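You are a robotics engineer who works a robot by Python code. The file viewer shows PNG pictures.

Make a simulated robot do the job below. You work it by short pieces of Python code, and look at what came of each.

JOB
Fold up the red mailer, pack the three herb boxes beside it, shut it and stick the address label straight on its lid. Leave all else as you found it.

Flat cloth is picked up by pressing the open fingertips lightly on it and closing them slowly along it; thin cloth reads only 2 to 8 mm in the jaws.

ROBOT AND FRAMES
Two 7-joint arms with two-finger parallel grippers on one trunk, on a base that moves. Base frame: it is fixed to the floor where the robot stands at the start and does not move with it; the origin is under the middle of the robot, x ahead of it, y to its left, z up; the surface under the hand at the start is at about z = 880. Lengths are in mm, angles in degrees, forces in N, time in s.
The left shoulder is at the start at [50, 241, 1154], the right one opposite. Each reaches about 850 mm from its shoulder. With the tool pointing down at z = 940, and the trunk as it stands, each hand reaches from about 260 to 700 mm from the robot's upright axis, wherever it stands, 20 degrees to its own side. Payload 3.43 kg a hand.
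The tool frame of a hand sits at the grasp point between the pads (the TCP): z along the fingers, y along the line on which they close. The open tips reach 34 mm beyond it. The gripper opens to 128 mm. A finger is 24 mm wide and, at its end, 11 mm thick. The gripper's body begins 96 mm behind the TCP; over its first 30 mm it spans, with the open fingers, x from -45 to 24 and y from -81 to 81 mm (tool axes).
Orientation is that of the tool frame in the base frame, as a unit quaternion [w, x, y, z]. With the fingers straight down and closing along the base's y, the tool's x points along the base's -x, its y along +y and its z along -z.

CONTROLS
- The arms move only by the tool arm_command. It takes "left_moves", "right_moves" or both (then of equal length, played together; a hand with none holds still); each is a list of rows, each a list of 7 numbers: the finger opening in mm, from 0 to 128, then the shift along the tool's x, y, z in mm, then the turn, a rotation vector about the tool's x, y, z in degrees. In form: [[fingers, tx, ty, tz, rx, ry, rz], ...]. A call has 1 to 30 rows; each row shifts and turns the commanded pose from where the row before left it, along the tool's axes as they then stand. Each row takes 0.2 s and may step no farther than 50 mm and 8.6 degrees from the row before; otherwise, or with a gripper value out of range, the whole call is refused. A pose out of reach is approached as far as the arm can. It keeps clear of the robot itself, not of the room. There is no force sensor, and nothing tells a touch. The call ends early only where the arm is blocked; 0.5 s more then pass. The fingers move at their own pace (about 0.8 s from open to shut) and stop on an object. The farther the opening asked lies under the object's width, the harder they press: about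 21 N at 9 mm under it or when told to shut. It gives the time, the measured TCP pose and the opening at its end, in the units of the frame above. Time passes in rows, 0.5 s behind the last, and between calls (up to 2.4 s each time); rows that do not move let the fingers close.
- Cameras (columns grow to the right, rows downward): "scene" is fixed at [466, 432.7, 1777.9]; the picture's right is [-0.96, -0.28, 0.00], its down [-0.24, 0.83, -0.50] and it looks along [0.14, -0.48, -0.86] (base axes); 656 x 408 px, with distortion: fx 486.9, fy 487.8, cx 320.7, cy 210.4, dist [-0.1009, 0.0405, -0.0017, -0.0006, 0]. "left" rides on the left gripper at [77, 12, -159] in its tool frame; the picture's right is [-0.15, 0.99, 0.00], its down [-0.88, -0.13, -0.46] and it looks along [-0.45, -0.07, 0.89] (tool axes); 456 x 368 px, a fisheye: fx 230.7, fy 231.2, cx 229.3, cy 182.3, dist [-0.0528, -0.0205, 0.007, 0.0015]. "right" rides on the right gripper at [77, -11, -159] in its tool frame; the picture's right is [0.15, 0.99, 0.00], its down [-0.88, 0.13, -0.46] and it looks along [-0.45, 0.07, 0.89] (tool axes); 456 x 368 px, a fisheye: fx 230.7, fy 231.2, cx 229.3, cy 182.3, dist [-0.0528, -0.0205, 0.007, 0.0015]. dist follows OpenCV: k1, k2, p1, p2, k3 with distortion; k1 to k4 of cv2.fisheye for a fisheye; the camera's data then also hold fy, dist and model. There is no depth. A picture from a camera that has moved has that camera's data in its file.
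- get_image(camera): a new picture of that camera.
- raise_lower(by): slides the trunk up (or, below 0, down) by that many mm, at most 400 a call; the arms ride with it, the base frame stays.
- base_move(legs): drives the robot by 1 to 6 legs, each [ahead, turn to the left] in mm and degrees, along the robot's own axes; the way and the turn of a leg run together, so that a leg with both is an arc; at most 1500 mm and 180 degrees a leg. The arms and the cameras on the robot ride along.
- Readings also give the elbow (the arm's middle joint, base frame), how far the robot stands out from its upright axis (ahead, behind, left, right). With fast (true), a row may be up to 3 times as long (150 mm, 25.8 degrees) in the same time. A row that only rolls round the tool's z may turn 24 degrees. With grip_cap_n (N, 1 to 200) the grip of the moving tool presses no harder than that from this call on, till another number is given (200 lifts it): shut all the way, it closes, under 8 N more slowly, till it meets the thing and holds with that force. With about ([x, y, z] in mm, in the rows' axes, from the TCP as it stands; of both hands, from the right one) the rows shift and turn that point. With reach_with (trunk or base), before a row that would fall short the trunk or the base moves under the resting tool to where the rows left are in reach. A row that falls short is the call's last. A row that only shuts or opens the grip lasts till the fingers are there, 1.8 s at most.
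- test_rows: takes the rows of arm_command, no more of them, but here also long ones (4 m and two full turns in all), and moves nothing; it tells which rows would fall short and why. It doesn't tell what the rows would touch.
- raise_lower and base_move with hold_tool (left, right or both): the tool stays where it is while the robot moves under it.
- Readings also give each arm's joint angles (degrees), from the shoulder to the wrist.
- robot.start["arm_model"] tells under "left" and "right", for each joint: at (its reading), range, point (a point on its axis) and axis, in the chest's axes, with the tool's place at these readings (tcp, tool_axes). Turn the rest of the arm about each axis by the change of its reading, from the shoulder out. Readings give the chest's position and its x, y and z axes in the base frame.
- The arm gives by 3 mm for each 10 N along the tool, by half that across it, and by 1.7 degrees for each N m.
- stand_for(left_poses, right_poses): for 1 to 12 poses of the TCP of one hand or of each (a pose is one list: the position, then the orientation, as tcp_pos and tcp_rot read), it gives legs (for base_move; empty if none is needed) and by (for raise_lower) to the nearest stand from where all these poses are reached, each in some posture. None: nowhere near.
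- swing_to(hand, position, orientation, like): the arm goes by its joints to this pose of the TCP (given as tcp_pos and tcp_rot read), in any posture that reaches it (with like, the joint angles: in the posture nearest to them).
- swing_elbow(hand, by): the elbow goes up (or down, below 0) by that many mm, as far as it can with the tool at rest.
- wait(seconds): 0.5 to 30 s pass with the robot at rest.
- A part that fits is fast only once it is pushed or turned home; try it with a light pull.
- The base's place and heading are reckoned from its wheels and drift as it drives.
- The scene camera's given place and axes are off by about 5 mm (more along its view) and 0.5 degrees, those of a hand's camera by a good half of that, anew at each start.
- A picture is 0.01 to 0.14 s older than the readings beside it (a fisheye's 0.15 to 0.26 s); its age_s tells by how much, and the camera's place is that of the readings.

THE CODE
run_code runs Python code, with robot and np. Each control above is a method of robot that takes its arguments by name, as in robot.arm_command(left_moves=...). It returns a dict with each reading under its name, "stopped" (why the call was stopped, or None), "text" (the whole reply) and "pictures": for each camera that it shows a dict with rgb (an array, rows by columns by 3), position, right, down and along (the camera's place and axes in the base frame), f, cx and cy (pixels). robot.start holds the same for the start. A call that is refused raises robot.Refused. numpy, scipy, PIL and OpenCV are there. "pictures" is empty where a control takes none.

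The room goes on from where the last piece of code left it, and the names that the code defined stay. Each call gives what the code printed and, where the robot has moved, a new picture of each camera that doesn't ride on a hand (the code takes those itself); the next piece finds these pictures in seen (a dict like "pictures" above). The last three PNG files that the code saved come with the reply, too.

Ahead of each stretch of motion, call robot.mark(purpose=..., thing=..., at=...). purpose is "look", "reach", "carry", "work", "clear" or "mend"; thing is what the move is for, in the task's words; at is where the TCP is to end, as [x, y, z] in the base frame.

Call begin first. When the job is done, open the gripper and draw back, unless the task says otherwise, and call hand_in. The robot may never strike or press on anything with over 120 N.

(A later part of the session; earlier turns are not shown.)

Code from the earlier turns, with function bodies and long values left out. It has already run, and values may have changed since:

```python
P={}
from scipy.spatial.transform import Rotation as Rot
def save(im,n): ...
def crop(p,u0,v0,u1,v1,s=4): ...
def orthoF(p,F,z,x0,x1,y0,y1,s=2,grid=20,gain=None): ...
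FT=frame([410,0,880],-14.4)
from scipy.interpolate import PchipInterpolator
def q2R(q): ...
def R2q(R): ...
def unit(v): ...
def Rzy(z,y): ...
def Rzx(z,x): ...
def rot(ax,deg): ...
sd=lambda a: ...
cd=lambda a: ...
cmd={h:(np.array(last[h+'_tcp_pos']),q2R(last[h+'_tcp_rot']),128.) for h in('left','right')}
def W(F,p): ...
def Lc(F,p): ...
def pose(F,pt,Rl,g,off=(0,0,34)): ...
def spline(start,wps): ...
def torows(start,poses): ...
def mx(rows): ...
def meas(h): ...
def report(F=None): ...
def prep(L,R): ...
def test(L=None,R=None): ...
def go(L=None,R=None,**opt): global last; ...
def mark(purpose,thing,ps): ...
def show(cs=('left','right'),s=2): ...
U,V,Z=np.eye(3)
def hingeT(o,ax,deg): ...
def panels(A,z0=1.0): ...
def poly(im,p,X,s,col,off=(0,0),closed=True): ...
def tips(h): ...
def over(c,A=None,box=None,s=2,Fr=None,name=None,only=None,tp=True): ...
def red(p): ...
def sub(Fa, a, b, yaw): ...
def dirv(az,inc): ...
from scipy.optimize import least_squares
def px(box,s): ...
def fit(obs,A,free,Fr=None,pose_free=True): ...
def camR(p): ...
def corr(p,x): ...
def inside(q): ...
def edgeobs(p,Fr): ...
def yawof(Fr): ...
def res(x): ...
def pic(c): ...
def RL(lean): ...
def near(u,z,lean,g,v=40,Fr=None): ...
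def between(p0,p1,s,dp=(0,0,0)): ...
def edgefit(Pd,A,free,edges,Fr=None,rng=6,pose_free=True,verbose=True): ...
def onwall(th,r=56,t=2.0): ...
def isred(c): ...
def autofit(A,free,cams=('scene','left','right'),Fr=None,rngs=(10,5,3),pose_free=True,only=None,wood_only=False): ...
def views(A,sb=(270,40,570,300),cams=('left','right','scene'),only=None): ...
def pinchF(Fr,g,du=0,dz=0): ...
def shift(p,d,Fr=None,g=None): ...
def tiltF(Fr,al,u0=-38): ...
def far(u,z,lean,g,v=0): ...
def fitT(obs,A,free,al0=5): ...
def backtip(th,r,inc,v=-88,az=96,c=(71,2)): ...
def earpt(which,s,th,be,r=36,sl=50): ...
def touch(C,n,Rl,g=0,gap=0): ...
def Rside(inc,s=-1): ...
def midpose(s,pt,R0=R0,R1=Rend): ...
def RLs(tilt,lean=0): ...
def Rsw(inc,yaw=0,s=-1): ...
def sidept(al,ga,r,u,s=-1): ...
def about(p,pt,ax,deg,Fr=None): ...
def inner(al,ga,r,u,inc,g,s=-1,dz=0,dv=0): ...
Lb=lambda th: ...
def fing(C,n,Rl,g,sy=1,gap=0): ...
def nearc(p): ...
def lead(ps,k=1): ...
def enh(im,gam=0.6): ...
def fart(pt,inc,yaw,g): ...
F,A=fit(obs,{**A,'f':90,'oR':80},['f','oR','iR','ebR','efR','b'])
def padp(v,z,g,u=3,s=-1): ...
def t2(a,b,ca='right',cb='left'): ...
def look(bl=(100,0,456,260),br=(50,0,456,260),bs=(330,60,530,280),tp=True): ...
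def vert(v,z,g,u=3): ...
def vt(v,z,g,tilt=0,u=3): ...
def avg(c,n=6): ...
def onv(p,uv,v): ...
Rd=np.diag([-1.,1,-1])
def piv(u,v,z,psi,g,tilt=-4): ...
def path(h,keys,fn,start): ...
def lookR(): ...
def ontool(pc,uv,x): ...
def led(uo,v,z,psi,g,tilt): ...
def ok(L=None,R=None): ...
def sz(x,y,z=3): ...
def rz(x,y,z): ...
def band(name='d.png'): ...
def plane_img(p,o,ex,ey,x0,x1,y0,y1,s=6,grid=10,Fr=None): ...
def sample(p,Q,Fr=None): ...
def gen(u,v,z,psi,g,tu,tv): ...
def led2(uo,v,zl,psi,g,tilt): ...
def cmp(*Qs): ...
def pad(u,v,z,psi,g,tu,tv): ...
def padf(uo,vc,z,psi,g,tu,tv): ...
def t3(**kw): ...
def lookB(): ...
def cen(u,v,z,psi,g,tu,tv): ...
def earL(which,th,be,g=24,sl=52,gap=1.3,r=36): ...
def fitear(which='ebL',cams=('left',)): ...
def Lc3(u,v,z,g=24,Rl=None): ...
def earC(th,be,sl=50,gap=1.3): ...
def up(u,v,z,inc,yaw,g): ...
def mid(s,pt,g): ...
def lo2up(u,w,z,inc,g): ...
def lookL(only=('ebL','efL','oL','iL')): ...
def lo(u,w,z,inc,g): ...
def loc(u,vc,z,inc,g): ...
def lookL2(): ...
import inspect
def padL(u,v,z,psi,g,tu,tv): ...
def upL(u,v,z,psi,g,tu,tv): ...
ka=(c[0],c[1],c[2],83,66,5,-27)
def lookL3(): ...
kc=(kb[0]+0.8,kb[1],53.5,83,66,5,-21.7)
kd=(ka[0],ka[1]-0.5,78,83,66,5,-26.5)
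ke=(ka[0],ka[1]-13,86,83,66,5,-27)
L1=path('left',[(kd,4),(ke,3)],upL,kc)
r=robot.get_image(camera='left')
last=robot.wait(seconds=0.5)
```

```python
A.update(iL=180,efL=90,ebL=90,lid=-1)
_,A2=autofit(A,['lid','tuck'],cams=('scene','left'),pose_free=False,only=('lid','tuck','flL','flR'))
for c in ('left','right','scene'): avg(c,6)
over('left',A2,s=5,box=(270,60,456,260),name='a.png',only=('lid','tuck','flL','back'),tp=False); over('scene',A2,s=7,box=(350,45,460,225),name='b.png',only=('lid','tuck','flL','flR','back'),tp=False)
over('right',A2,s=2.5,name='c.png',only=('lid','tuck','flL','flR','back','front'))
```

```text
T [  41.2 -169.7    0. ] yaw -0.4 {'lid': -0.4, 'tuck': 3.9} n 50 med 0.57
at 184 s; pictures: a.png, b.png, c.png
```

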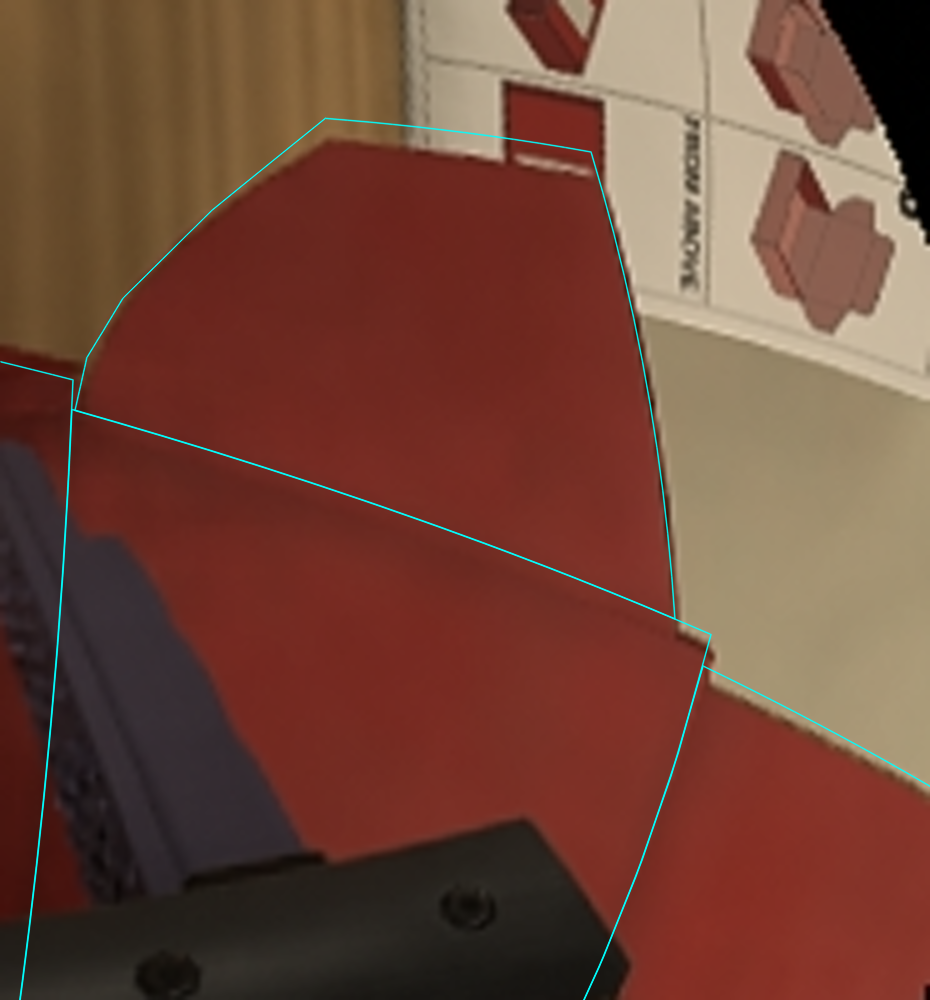

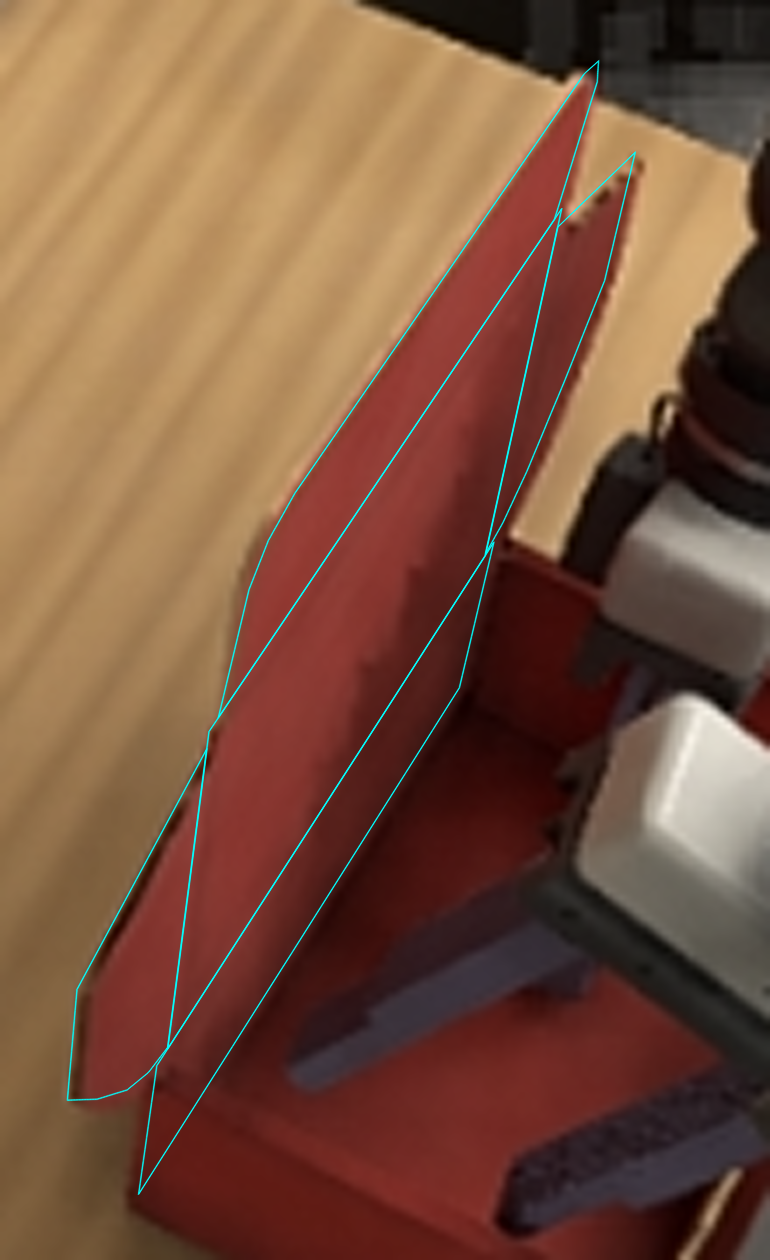

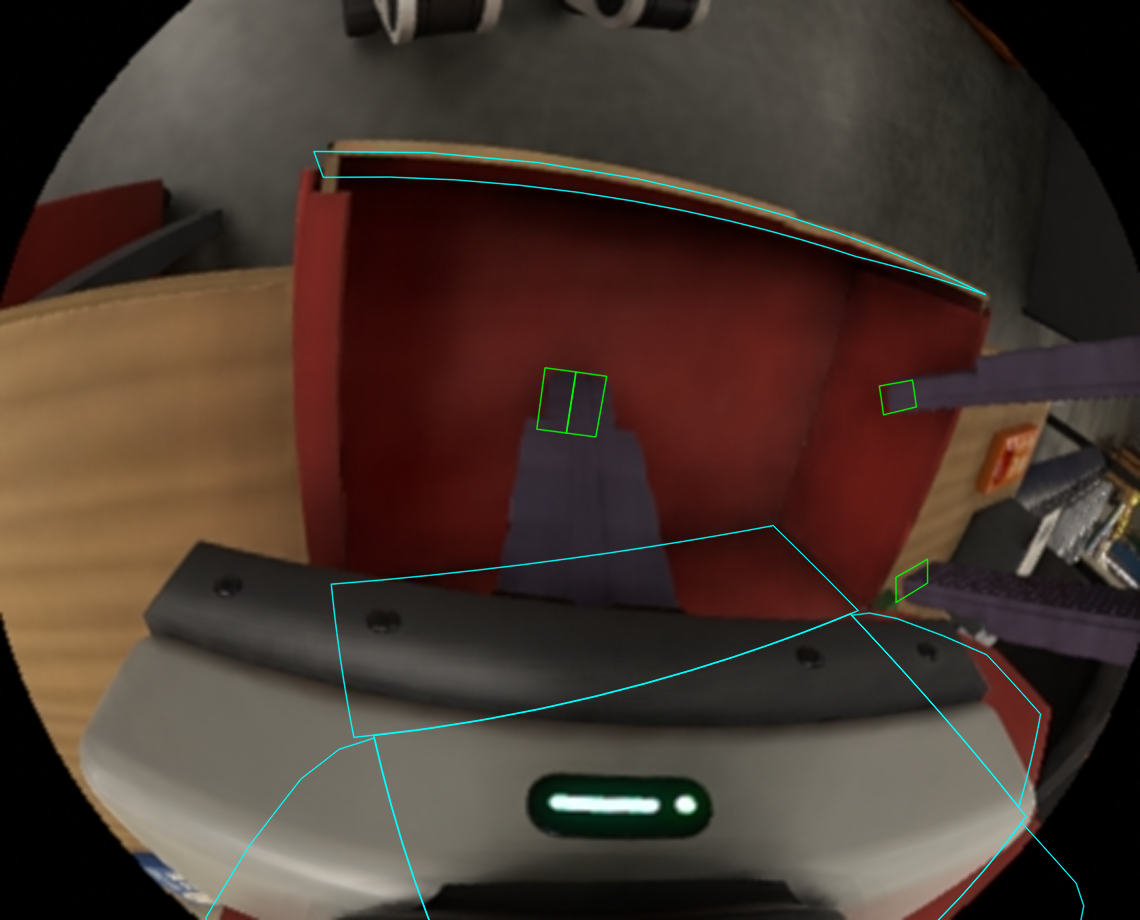

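```python
A=A2
Ct=np.array([80.,0,220.])
def tk(th,t,v,beta,g,flip=1,dC=(0,0,0)):
    "pinch of the tuck from the left: tip centre t from the crease at v; th = tuck angle forward from upright"
    e=np.array([-sd(th),0,cd(th)]); n=np.array([cd(th),0,sd(th)])
    z=-V*cd(beta)-e*sd(beta); y=n*flip; x=np.cross(y,z)
    return pose(F,Ct+np.array(dC)+e*t+V*v,np.c_[x,y,z],g)
def reachtest(h,ps):
    rows=torows(cmd[h],ps); return robot.test_rows(**{h+'_moves':rows})['text']
for beta in (0,20,35):
  for flip in (1,-1):
    w1=shift(cmd['left'],(0,10,45)); pre=tk(2,48,130,beta,50,flip)
    mid=between(w1,pre,0.55); mid=pose(F,[15,140,225],F[1].T@mid[1],55)
    ps=[w1,mid,pre]+[tk(th,38,66,beta,0,flip) for th in (2,30,60,90,125)]
    print(beta,flip,reachtest('left',ps))
print(reachtest('right',[cen(2,-22,-3,0,0,0,-20)]))
```

```text
0 1 left hand would fall short: row 2, 3, 4, 5, 6, 7, 8 (row 2: joint 7 at its end (1 is at the shoulder); short by 118.0 mm and 51.0 degrees; another posture of the arm reaches the last pose; with reach_with the robot looks for a place from which the rows are in reach)
0 -1 left hand would fall short: row 2, 3, 4, 5, 6, 7, 8 (row 2: joint 5, 7 at its end (1 is at the shoulder); short by 28.0 mm and 25.0 degrees; another posture of the arm reaches the last pose; with reach_with the robot looks for a place from which the rows are in reach)
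20 1 left hand would fall short: row 2, 3, 4, 5, 6, 7, 8 (row 2: joint 7 at its end (1 is at the shoulder); short by 120.0 mm and 41.0 degrees; another posture of the arm reaches the last pose; with reach_with the robot looks for a place from which the rows are in reach)
20 -1 left hand would fall short: row 2, 3, 4, 5, 6, 7, 8 (row 2: joint 7 at its end (1 is at the shoulder); short by 105.0 mm and 92.0 degrees; another posture of the arm reaches the last pose; with reach_with the robot looks for a place from which the rows are in reach)
35 1 left hand would fall short: row 2, 3, 4, 5, 6, 7, 8 (row 2: joint 7 at its end (1 is at the shoulder); short by 119.0 mm and 34.0 degrees; another posture of the arm reaches the last pose; with reach_with the robot looks for a place from which the rows are in reach)
35 -1 left hand would fall short: row 2, 3, 4, 5, 6, 7, 8 (row 2: joint 7 at its end (1 is at the shoulder); short by 111.0 mm and 95.0 degrees; another posture of the arm reaches the last pose; with reach_with the robot looks for a place from which the rows are in reach)
every row is in reach
at 184 s; pictures: scene
```

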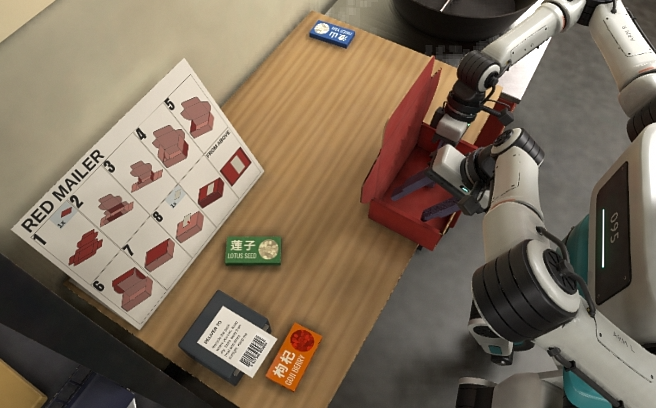

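```python
AM=robot.start['arm_model']
def chestT():
    return np.array(last['chest position']), np.array([last[k] for k in last if k.startswith('chest') and k!='chest position']).reshape(3,3).T
print([ (k,last[k]) for k in last if k.startswith('chest')])
def fk(h,q,ch=None):
    m=AM[h]; T=np.eye(4); pts=[]
    for i in range(7):
        p=np.array(m['point'][i]); pts.append((T@np.r_[p,1])[:3]); Rr=rot(np.array(m['axis'][i]),q[i]-m['at'][i]); S=np.eye(4); S[:3,:3]=Rr; S[:3,3]=p-Rr@p; T=T@S
    c,Rc=ch or chestT()
    return c+Rc@(T@np.r_[m['tcp'],1])[:3], Rc@T[:3,:3]@np.array(m['tool_axes']).T, np.array(pts)@Rc.T+c
for h in ('left','right'):
    p,R_,pts=fk(h,last[h+'_joint angles']); print(p-meas(h)[0], np.degrees(Rot.from_matrix(R_@meas(h)[1].T).as_rotvec()), pts[3])
def ik(h,ps,q0=None,ch=None):
    q=np.array(q0 if q0 is not None else last[h+'_joint angles'],float); rg=np.array(AM[h]['range']); out=[]; ch=ch or chestT()
    for P_ in ps:
        def res(x):
            p,R_,_=fk(h,x,ch); m=(x-rg.mean(1))/(rg[:,1]-rg[:,0])*2
            return np.r_[p-P_[0],3*np.degrees(Rot.from_matrix(R_@P_[1].T).as_rotvec()),0.02*(x-q),1.5*m**5]
        s=least_squares(res,np.clip(q,rg[:,0]+.1,rg[:,1]-.1),bounds=(rg[:,0],rg[:,1])); q=s.x; out.append((q.copy(),np.linalg.norm(s.fun[:6])))
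    return out
for beta in (0,20,35):
    w1=pose(F,[4,100,125],rot(V,-18)@rot(Z,-65)@Rd,60); w2=pose(F,[0,125,200],rot(U,-25)@Rd,55); w3=pose(F,[35,135,255],rot(U,-50)@rot(Z,55)@Rd,50)
    ps=[w1,w2,w3,tk(2,48,130,beta,50,-1)]+[tk(th,38,66,beta,0,-1) for th in (2,30,60,90,125)]
    print(beta,reachtest('left',ps))
    for q,e in ik('left',ps): print('   ',np.round(q),round(e,1))
```

```text
[('chest position', [-1.3, -0.3, 1158.8]), ('chest axes', [[1.0, 0.0, 0.002], [0.0, 1.0, -0.0009], [-0.002, 0.0009, 1.0]])]
[-0.  -1.5  0.9] [-0. -0.  0.] [ 314.1  201.1 1315.1]
[ 1.  -1.3  1.3] [ 0.2 -0.1 -0.1] [ 178.5 -522.9 1179.6]
0 left hand would fall short: row 9 (row 9: joint 7 at its end (1 is at the shoulder); short by 8.0 mm and 12.0 degrees; another posture of the arm reaches the last pose; with reach_with the robot looks for a place from which the rows are in reach)
    [ 116.    4.  -97.   95.  -82.   78. -168.] 0.0
    [ 112.   18.  -90.   82.  -54.   80. -130.] 0.0
    [107.  26. -90.  74. -35.  72. -93.] 0.0
    [ 83.  26. -80.  64. -10.  68. -88.] 0.0
    [ 82.  20. -80.  66. -12.  60. -88.] 0.0
    [  77.   22.  -74.   73.  -19.   58. -111.] 0.0
    [  69.   23.  -64.   77.  -31.   58. -136.] 0.0
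    [  58.   17.  -47.   78.  -49.   65. -158.] 0.0
    [  42.   -4.  -13.   84.  -90.   87. -172.] 29.5
20 left hand would fall short: row 9 (row 9: joint 7 at its end (1 is at the shoulder); short by 6.0 mm and 9.0 degrees; another posture of the arm reaches the last pose; with reach_with the robot looks for a place from which the rows are in reach)
    [ 116.    4.  -97.   95.  -82.   78. -168.] 0.0
    [ 112.   18.  -90.   82.  -54.   80. -130.] 0.0
    [107.  26. -90.  74. -35.  72. -93.] 0.0
    [ 98.  24. -88.  64. -21.  69. -75.] 0.0
    [ 97.  19. -88.  66. -22.  61. -73.] 0.0
    [ 92.  29. -83.  87. -34.  44. -90.] 0.0
    [  80.   35.  -77.  101.  -46.   30. -112.] 0.0
    [  57.   32.  -59.  104.  -58.   29. -143.] 0.0
    [  27.    1.  -19.  100.  -90.   63. -172.] 22.7
35 every row is in reach
    [ 116.    4.  -97.   95.  -82.   78. -168.] 0.0
    [ 112.   18.  -90.   82.  -54.   80. -130.] 0.0
    [107.  26. -90.  74. -35.  72. -93.] 0.0
    [107.  20. -93.  61. -28.  74. -67.] 0.0
    [106.  14. -93.  62. -30.  67. -63.] 0.0
    [106.  28. -92.  93. -47.  40. -69.] 0.0
    [100.  37. -95. 113. -90.  15. -56.] 0.1
    [ 103.   35. -116.  119.  -61.  -24. -116.] 0.1
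    [  85.   30. -116.  103.  -99.  -46. -122.] 0.0
at 184 s; pictures: scene
```

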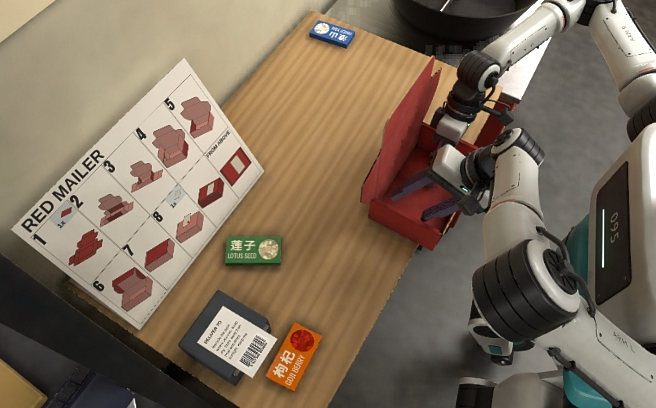

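```python
def chain(start,wps):
    "smooth path through waypoints with large total turns (quaternion pchip)"
    Ps=[start]+[w[0] for w in wps]; t=np.r_[0,np.cumsum([w[1] for w in wps])].astype(float); Q=[]
    for p in Ps:
        q=Rot.from_matrix(p[1]).as_quat()
        if Q and q@Q[-1]<0: q=-q
        Q.append(q)
    Y=np.array([np.r_[p[0],q,p[2]] for p,q in zip(Ps,Q)])
    f=PchipInterpolator(np.r_[-1,t,t[-1]+1],np.vstack([Y[0],Y,Y[-1]]))
    return [(y[:3],Rot.from_quat(y[3:7]/np.linalg.norm(y[3:7])).as_matrix(),float(np.clip(y[7],0,128))) for y in f(np.arange(1,int(t[-1])+1))]
def ang(a,b): return float(np.degrees(np.linalg.norm(Rot.from_matrix(a[1].T@b[1]).as_rotvec())))
beta=22
w1=pose(F,[4,100,122],rot(V,-21)@rot(Z,-64)@Rd,60); w2=pose(F,[0,122,195],rot(V,-5)@rot(U,-25)@Rd,55); w3=pose(F,[38,138,252],rot(U,-50)@rot(Z,52)@Rd,50); pre=tk(2,60,128,beta,50,-1)
print(ang(cmd['left'],w1),ang(w1,w2),ang(w2,w3),ang(w3,pre))
L1=chain(cmd['left'],[(w1,4),(w2,10),(w3,8),(pre,7)])
r2=cen(2,-22,-3.5,0,0,0,-20)
R1=[cmd['right']]*6+spline(cmd['right'],[(r2,10)])
ok(L1,R1)
ps=[w1,w2,w3,pre]+[tk(th,38,66,beta,0,-1) for th in (2,15,30,45,60,75,90,100,106,112,118)]
print(reachtest('left',ps))
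def body(p):
    g=p[2]; pts=[(x,y,z) for x in(-45,24) for y in(-81,81) for z in(-96,-126)]+[(x,y,34) for x in(-12,12) for y in(-g/2-11,g/2+11)]+[(100,-15,-159),(100,35,-159)]
    return np.array([Lc(F,p[0]+p[1]@np.array(o,float)) for o in pts])
for p in L1[::2]:
    B=body(p); k=B[:,0].argmax(); print(np.round(B[k]), np.round(B[8:12].mean(0)))
```

```text
20.284710260571938 72.98669372118212 60.231519284366506 40.3625506255551
29 {'left_moves': (17.9, 8.2), 'right_moves': (3.0, 4.4)} every row is in reach
every row is in reach
[44. 88. 97.] [ 4. 93. 77.]
[ 44. 101. 125.] [  4.  98. 109.]
[ 48. 110. 284.] [  4. 102. 131.]
[ 54. 143. 293.] [  2. 107. 147.]
[ 56. 179. 294.] [  0. 112. 161.]
[ 52. 213. 290.] [ -1. 116. 174.]
[ 43. 240. 284.] [ -1. 120. 188.]
[ 44. 118. 356.] [  2. 124. 202.]
[ 73. 152. 363.] [ 10. 128. 218.]
[100. 188. 361.] [ 21. 133. 233.]
[121. 218. 352.] [ 33. 137. 247.]
[138. 261. 358.] [ 44. 138. 257.]
[152. 279. 334.] [ 58. 134. 267.]
[158. 290. 311.] [ 72. 130. 276.]
[159. 265. 290.] [ 78. 128. 280.]
at 184 s; pictures: scene
```

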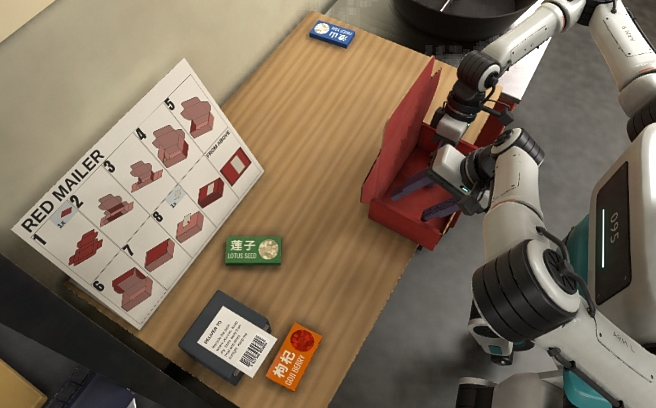

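```python
mark('reach','red mailer: lid tuck flap',L1); go(L1,R1); report(F)
for c in ('left','right','scene'): avg(c,4)
over('left',A,s=4,box=(90,40,370,290),name='a.png',only=('lid','tuck','flL','flR','back')); over('scene',A,s=4,box=(330,40,530,280),name='b.png',only=('lid','tuck','flL','flR','back','front'))
over('right',A,s=2.5,name='c.png',only=('lid','tuck','flL','flR','back','front'))
```

```text
left tip [ 68.7 130.8 289.9] err [-10.    2.8   9.9] rot err [-0.1 -2.   0.5] g 51.1 q [105.0, 25.9, -95.1, 66.9, -15.5, 66.9, -76.2] elb [328.3, 358.7, 1231.4]
right tip [ -0.6 -21.7   6.8] err [-2.7  0.3 10.3] rot err [-0.2 -0.2  0.2] g 0.0 q [105.9, 48.0, -111.3, 134.5, -109.1, 80.1, -76.9] elb [264.4, -459.5, 1212.7]
t 189.9 stopped None chest [-1.1, 1.1, 1158.0]
at 190 s; pictures: scene, a.png, b.png, c.png
```

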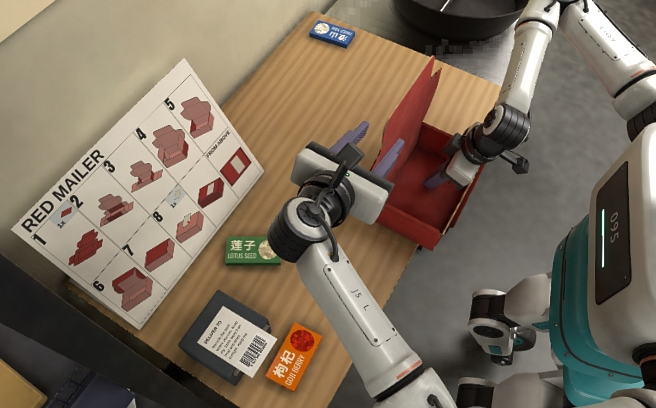

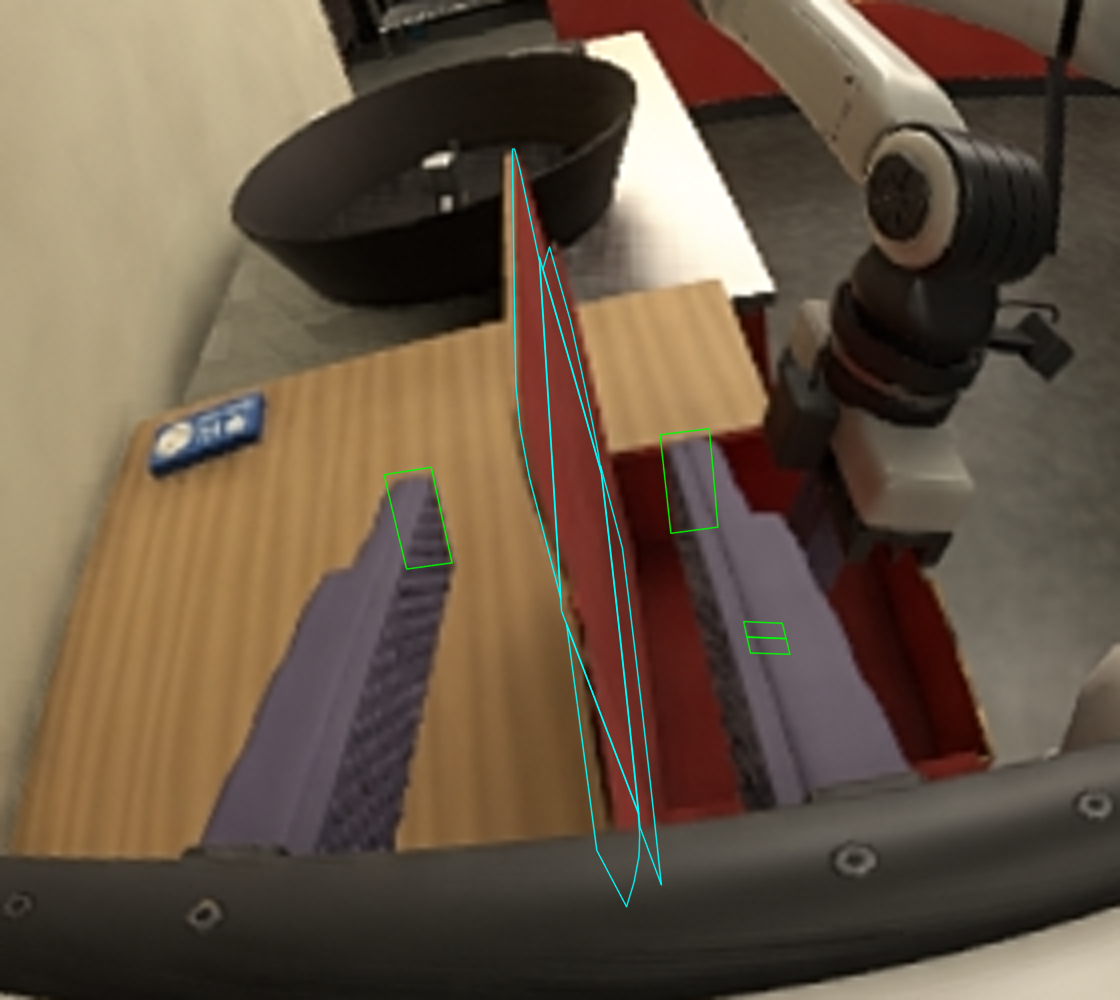

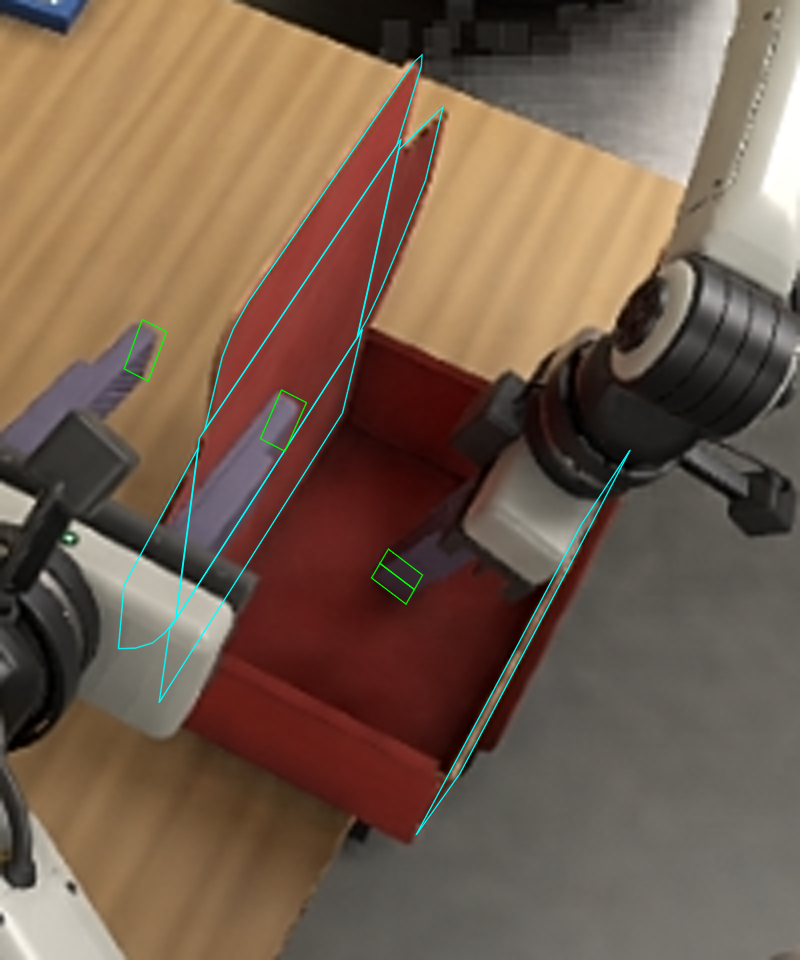

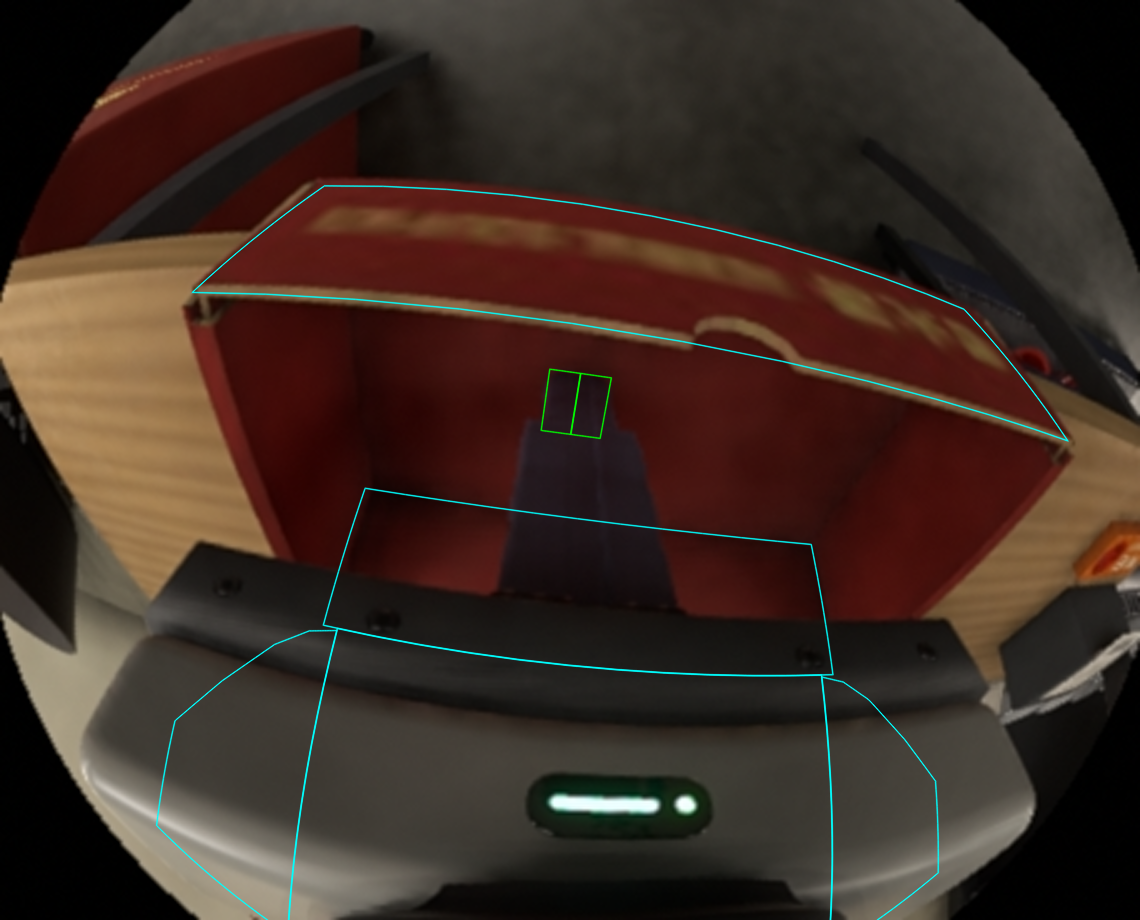

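```python
print('R box',t3(left=(282,140),scene=(443.75,150)))
_,A3=autofit(A,['lid','tuck','flL'],cams=('scene','left'),pose_free=False,only=('lid','tuck','flL','flR'),rngs=(5,3))
print(panels(A3)['tuck'][[0,2,7]])
def rebase(h,g=None):
    p,R,gg=meas(h); cmd[h]=(p,R,cmd[h][2] if g is None else g)
rebase('left')
Ct=np.array([80.,0,220.])
g0=tk(2.5,38,66,beta,22,-1)
L1=spline(cmd['left'],[(tk(2.5,50,98,beta,36,-1),3),(g0,3)])+[shift(g0,(0,0,0),g=0)]
if ok(L1): mark('reach','red mailer: lid tuck flap',L1); go(L1); report(F)
for c in ('left','scene'): avg(c,3)
over('left',A3,s=4,box=(90,40,370,290),name='a.png',only=('lid','tuck','flL','flR','back'))
```

```text
R box (array([ -7.2,  29.6, 210.6]), array([11.3, 11.3]))
T [  41.2 -169.7    0. ] yaw -0.4 {'lid': 0.0, 'tuck': 2.5, 'flL': 3.1} n 54 med 0.81
[[  78.8 -101.   220. ]
 [  77.2  -95.   282.9]
 [  78.8  101.   220. ]]
7 {'left_moves': (16.4, 0.8)} every row is in reach
left tip [ 79.3  66.8 258.1] err [1.1 0.9 0. ] rot err [-0.3  0.2 -0.2] g 2.0 q [101.3, 17.8, -94.7, 64.8, -16.7, 61.5, -75.4] elb [344.9, 320.2, 1219.4]
right tip [ -0.5 -21.7   6.8] err [-2.6  0.5 10.3] rot err [-0.3 -0.2  0.3] g 0.0 q [105.9, 48.0, -111.3, 134.5, -109.1, 80.1, -76.9] elb [264.4, -459.5, 1212.7]
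t 192.6 stopped None chest [-1.1, 1.3, 1158.0]
at 193 s; pictures: scene, a.png
```

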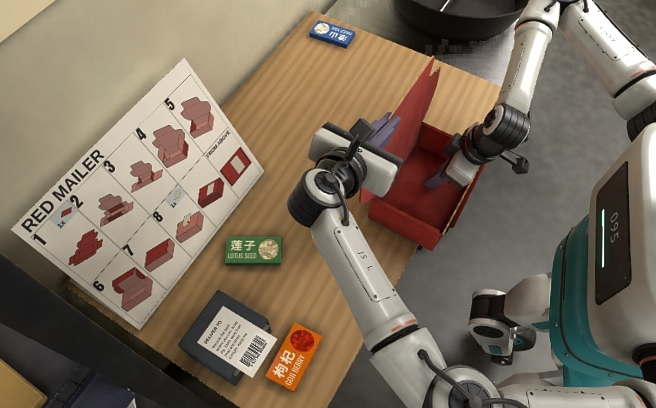

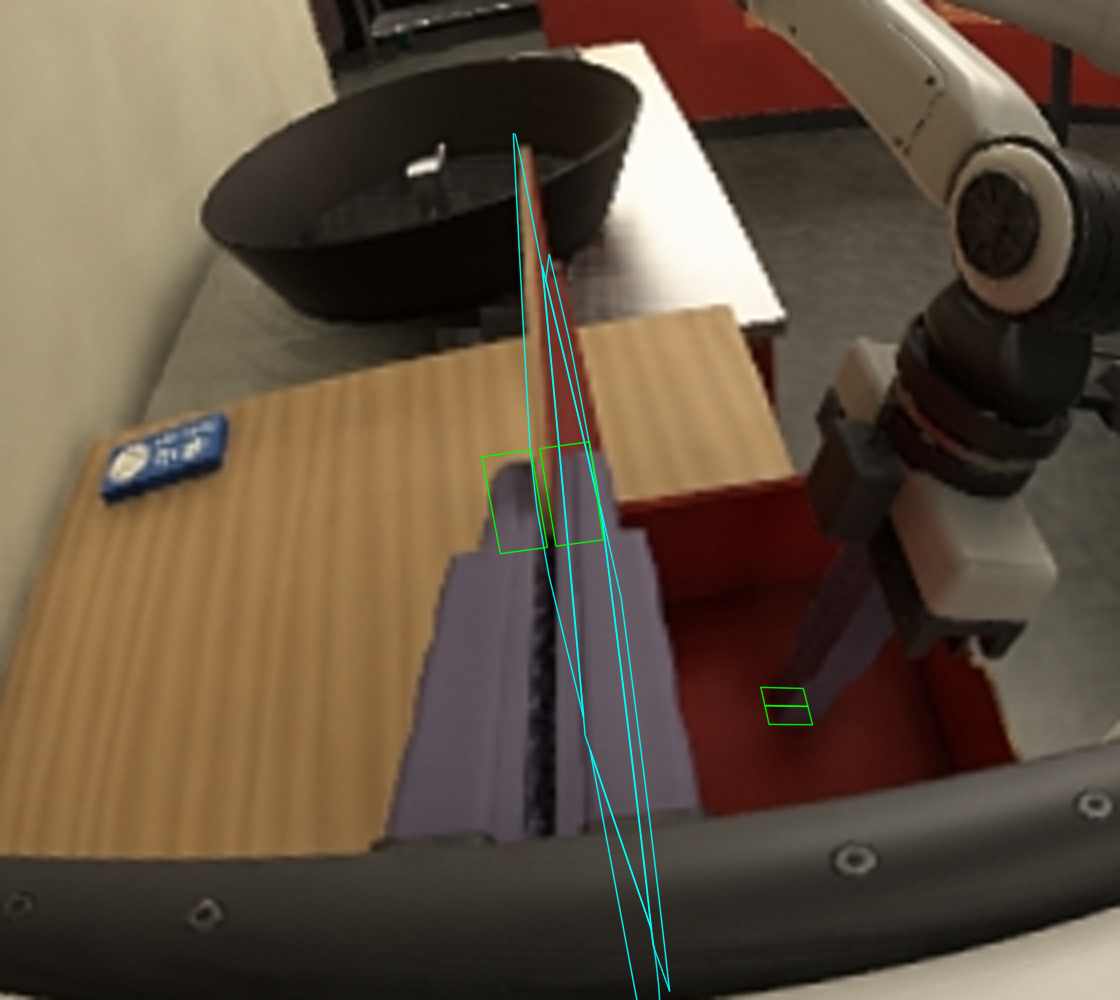

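```python
for vv in (-45,-22,0): print(onv(P['left'],(292,162.5),vv), onv(P['left'],(294,141),vv))
ths=np.r_[2.5,8,15,22.5,30,37.5,45,52.5,60,67.5,75,82.5,90,97.5,104,110,114]
L1=[tk(th,38,66,beta,0,-1,dC=(6*min(1,(th-2.5)/70),0,-1.2*min(1,(th-2.5)/15))) for th in ths[1:]]
ok(L1)
```

```text
[-12.5 -45.  132.3] [-15.1 -45.  177.5]
[ -6.1 -22.  156. ] [ -8.6 -22.  197.2]
[ -0.1   0.  178.6] [ -2.3   0.  216.1]
16 {'left_moves': (6.6, 7.5)} every row is in reach
at 193 s; pictures: scene
```

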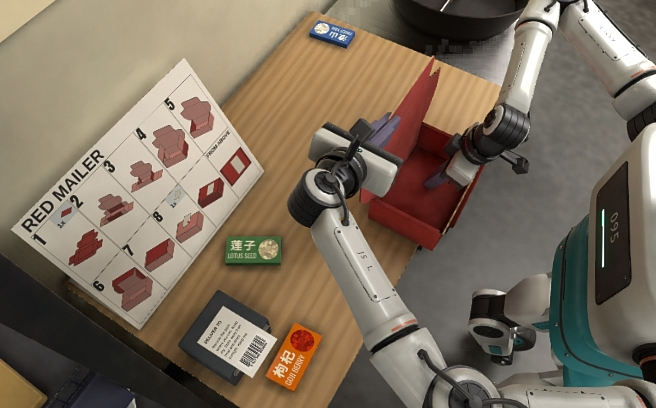

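```python
mark('work','red mailer: lid tuck flap',L1); go(L1); report(F)
for c in ('left','right','scene'): avg(c,3)
A4=dict(A3,tuck=112,lid=-2,flL=2)
over('left',A4,s=2.5,name='a.png',only=('lid','tuck','flL','flR','back')); over('scene',A4,s=4,box=(330,40,530,280),name='b.png',only=('lid','tuck','flL','flR','back','front'))
```

```text
left tip [ 52.3  65.  203.7] err [ 1.3 -0.9  0.4] rot err [ 0.1  0.3 -0.6] g 1.9 q [34.7, 14.5, -33.8, 97.7, -71.6, 46.7, -172.3] elb [237.8, 310.5, 917.5]
right tip [  1.3 -21.5   6.9] err [-1.2  0.4 10.3] rot err [ 0.1 -0.8  0.2] g 0.0 q [106.8, 47.9, -112.5, 134.5, -109.6, 79.2, -76.5] elb [262.6, -456.0, 1217.4]
t 196.2 stopped None chest [-2.1, 0.4, 1158.3]
at 196 s; pictures: scene, a.png, b.png
```

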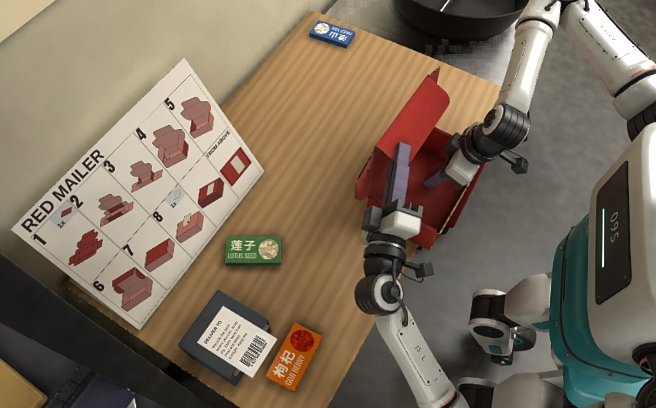

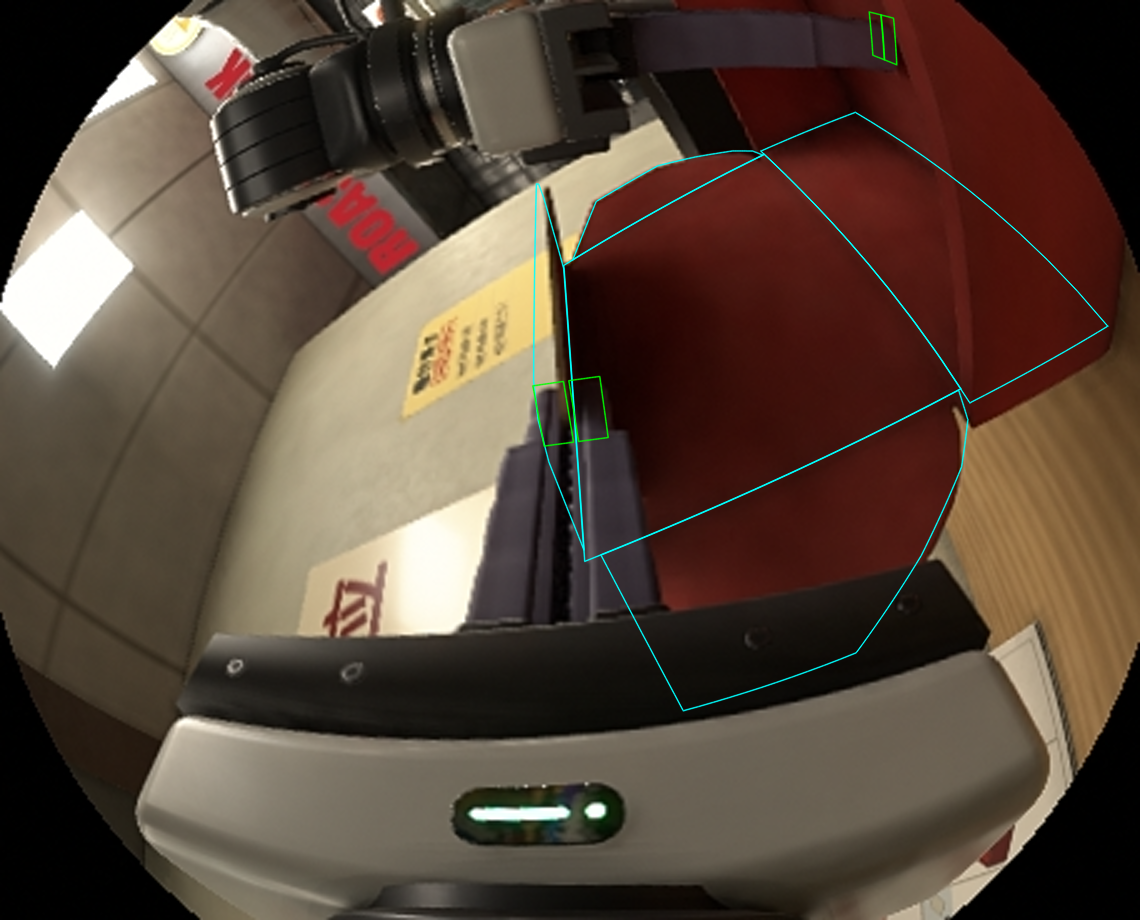

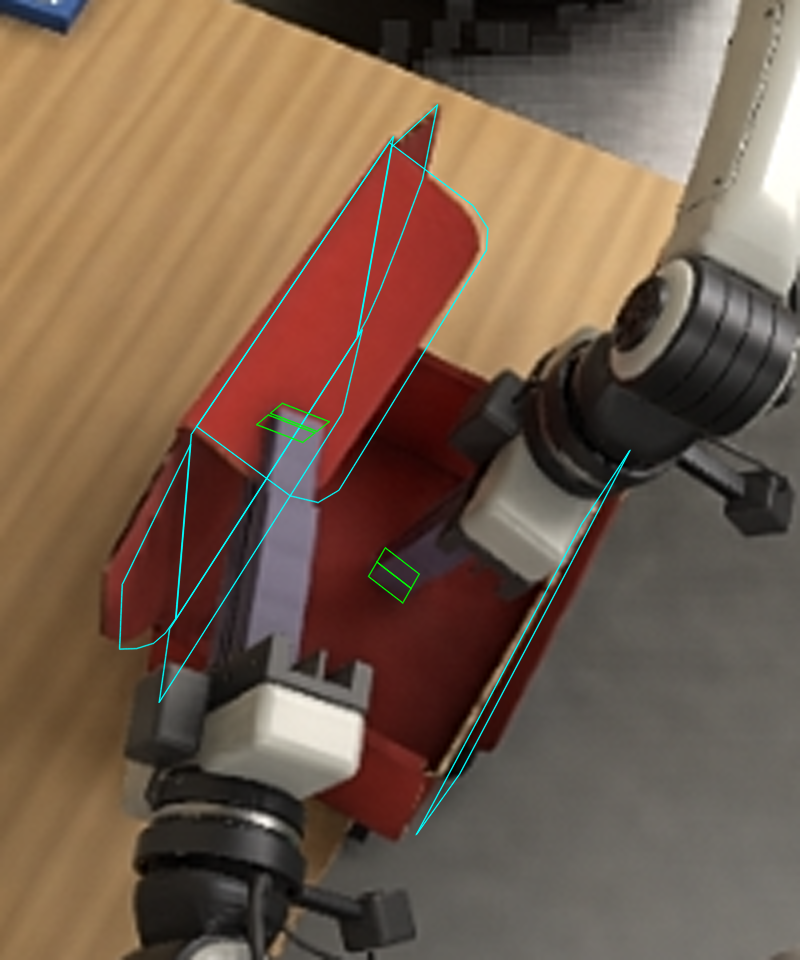

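```python
print(last['text'])
print([k for k in last.keys()])
o1=tk(100,38,66,beta,16,-1,dC=(5,0,-1)); o2=tk(80,42,70,beta,50,-1,dC=(3,0,0)); o3=tk(68,62,135,beta+12,76,-1,dC=(0,0,4))
L1=chain(cmd['left'],[(o1,3),(o2,3),(o3,4)])
ok(L1)
print([np.round(q) for q,e in ik('left',L1[::3])])
```

```text
time_s: 196.2
left_tcp_pos: [472.0, -91.6, 1078.6]
left_tcp_rot: [-0.178, -0.098, -0.645, 0.737]
left_gripper_width: 1.9
left_joint angles: [34.7, 14.5, -33.8, 97.7, -71.6, 46.7, -172.3]
left_elbow: [237.8, 310.5, 917.5]
right_tcp_pos: [391.8, -192.7, 918.7]
right_tcp_rot: [0.179, 0.125, 0.976, -0.022]
right_gripper_width: 0.0
right_joint angles: [106.8, 47.9, -112.5, 134.5, -109.6, 79.2, -76.5]
right_elbow: [262.6, -456.0, 1217.4]
left joints allow a turn about the tool's z of: [0.0, -360.0]
trunk travel left (down, up): [-330.0, 71.0]
robot x, y, heading: [3.4, 0.8, 0.1]
stands out: [512.0, 280.0, 375.0, 526.0]
chest position: [-2.1, 0.4, 1158.3]
chest axes: [[1.0, -0.0001, 0.0017], [0.0001, 1.0, -0.0004], [-0.0017, 0.0004, 1.0]]
['stopped', 'text', 'time_s', 'left_tcp_pos', 'left_tcp_rot', 'left_gripper_width', 'left_joint angles', 'left_elbow', 'right_tcp_pos', 'right_tcp_rot', 'right_gripper_width', 'right_joint angles', 'right_elbow', "left joints allow a turn about the tool's z of", 'trunk travel left (down, up)', 'robot x, y, heading', 'stands out', 'chest position', 'chest axes', 'pictures']
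10 {'left_moves': (24.0, 7.7)} every row is in reach
[array([  32.,   10.,  -28.,   99.,  -80.,   51., -166.]), array([  37.,   14.,  -31.,  104.,  -87.,   51., -136.]), array([  43.,   19.,  -32.,  111.,  -96.,   55., -104.]), array([  45.,   27.,  -28.,  120., -101.,   60.,  -83.])]
at 196 s; pictures: scene
```

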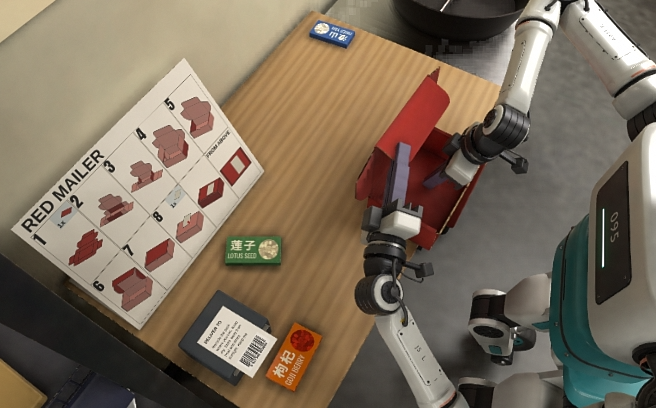

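```python
def hb(Fr,u,v,z,yaw,lean,g): return pose(Fr,[u,v,z],rot(Z,yaw)@rot(V,-lean)@Rd,g)
hov=hb(FT,80,268,135,0,15,110)
print(ang(o3,hov))
L1=chain(cmd['left'],[(o1,3),(o2,3),(o3,4),(hov,11)])
if ok(L1):
    mark('clear','red mailer: lid tuck flap',L1[:10]); 
    mark('reach','orange herb box',L1); go(L1); report(F)
for c in ('left','right','scene'): avg(c,4)
save(crop(P['left'],60,20,400,280,4),'a.png'); save(crop(P['scene'],165,220,345,400,6),'b.png')
A4=dict(A3,tuck=52,lid=0,flL=2,f=86)
over('scene',A4,s=4,box=(330,40,530,280),name='c.png',only=('lid','tuck','flL','flR','back','front'))
```

```text
89.9069893728972
21 {'left_moves': (35.7, 12.3)} every row is in reach
at 196 s; pictures: scene, a.png, b.png, c.png
```

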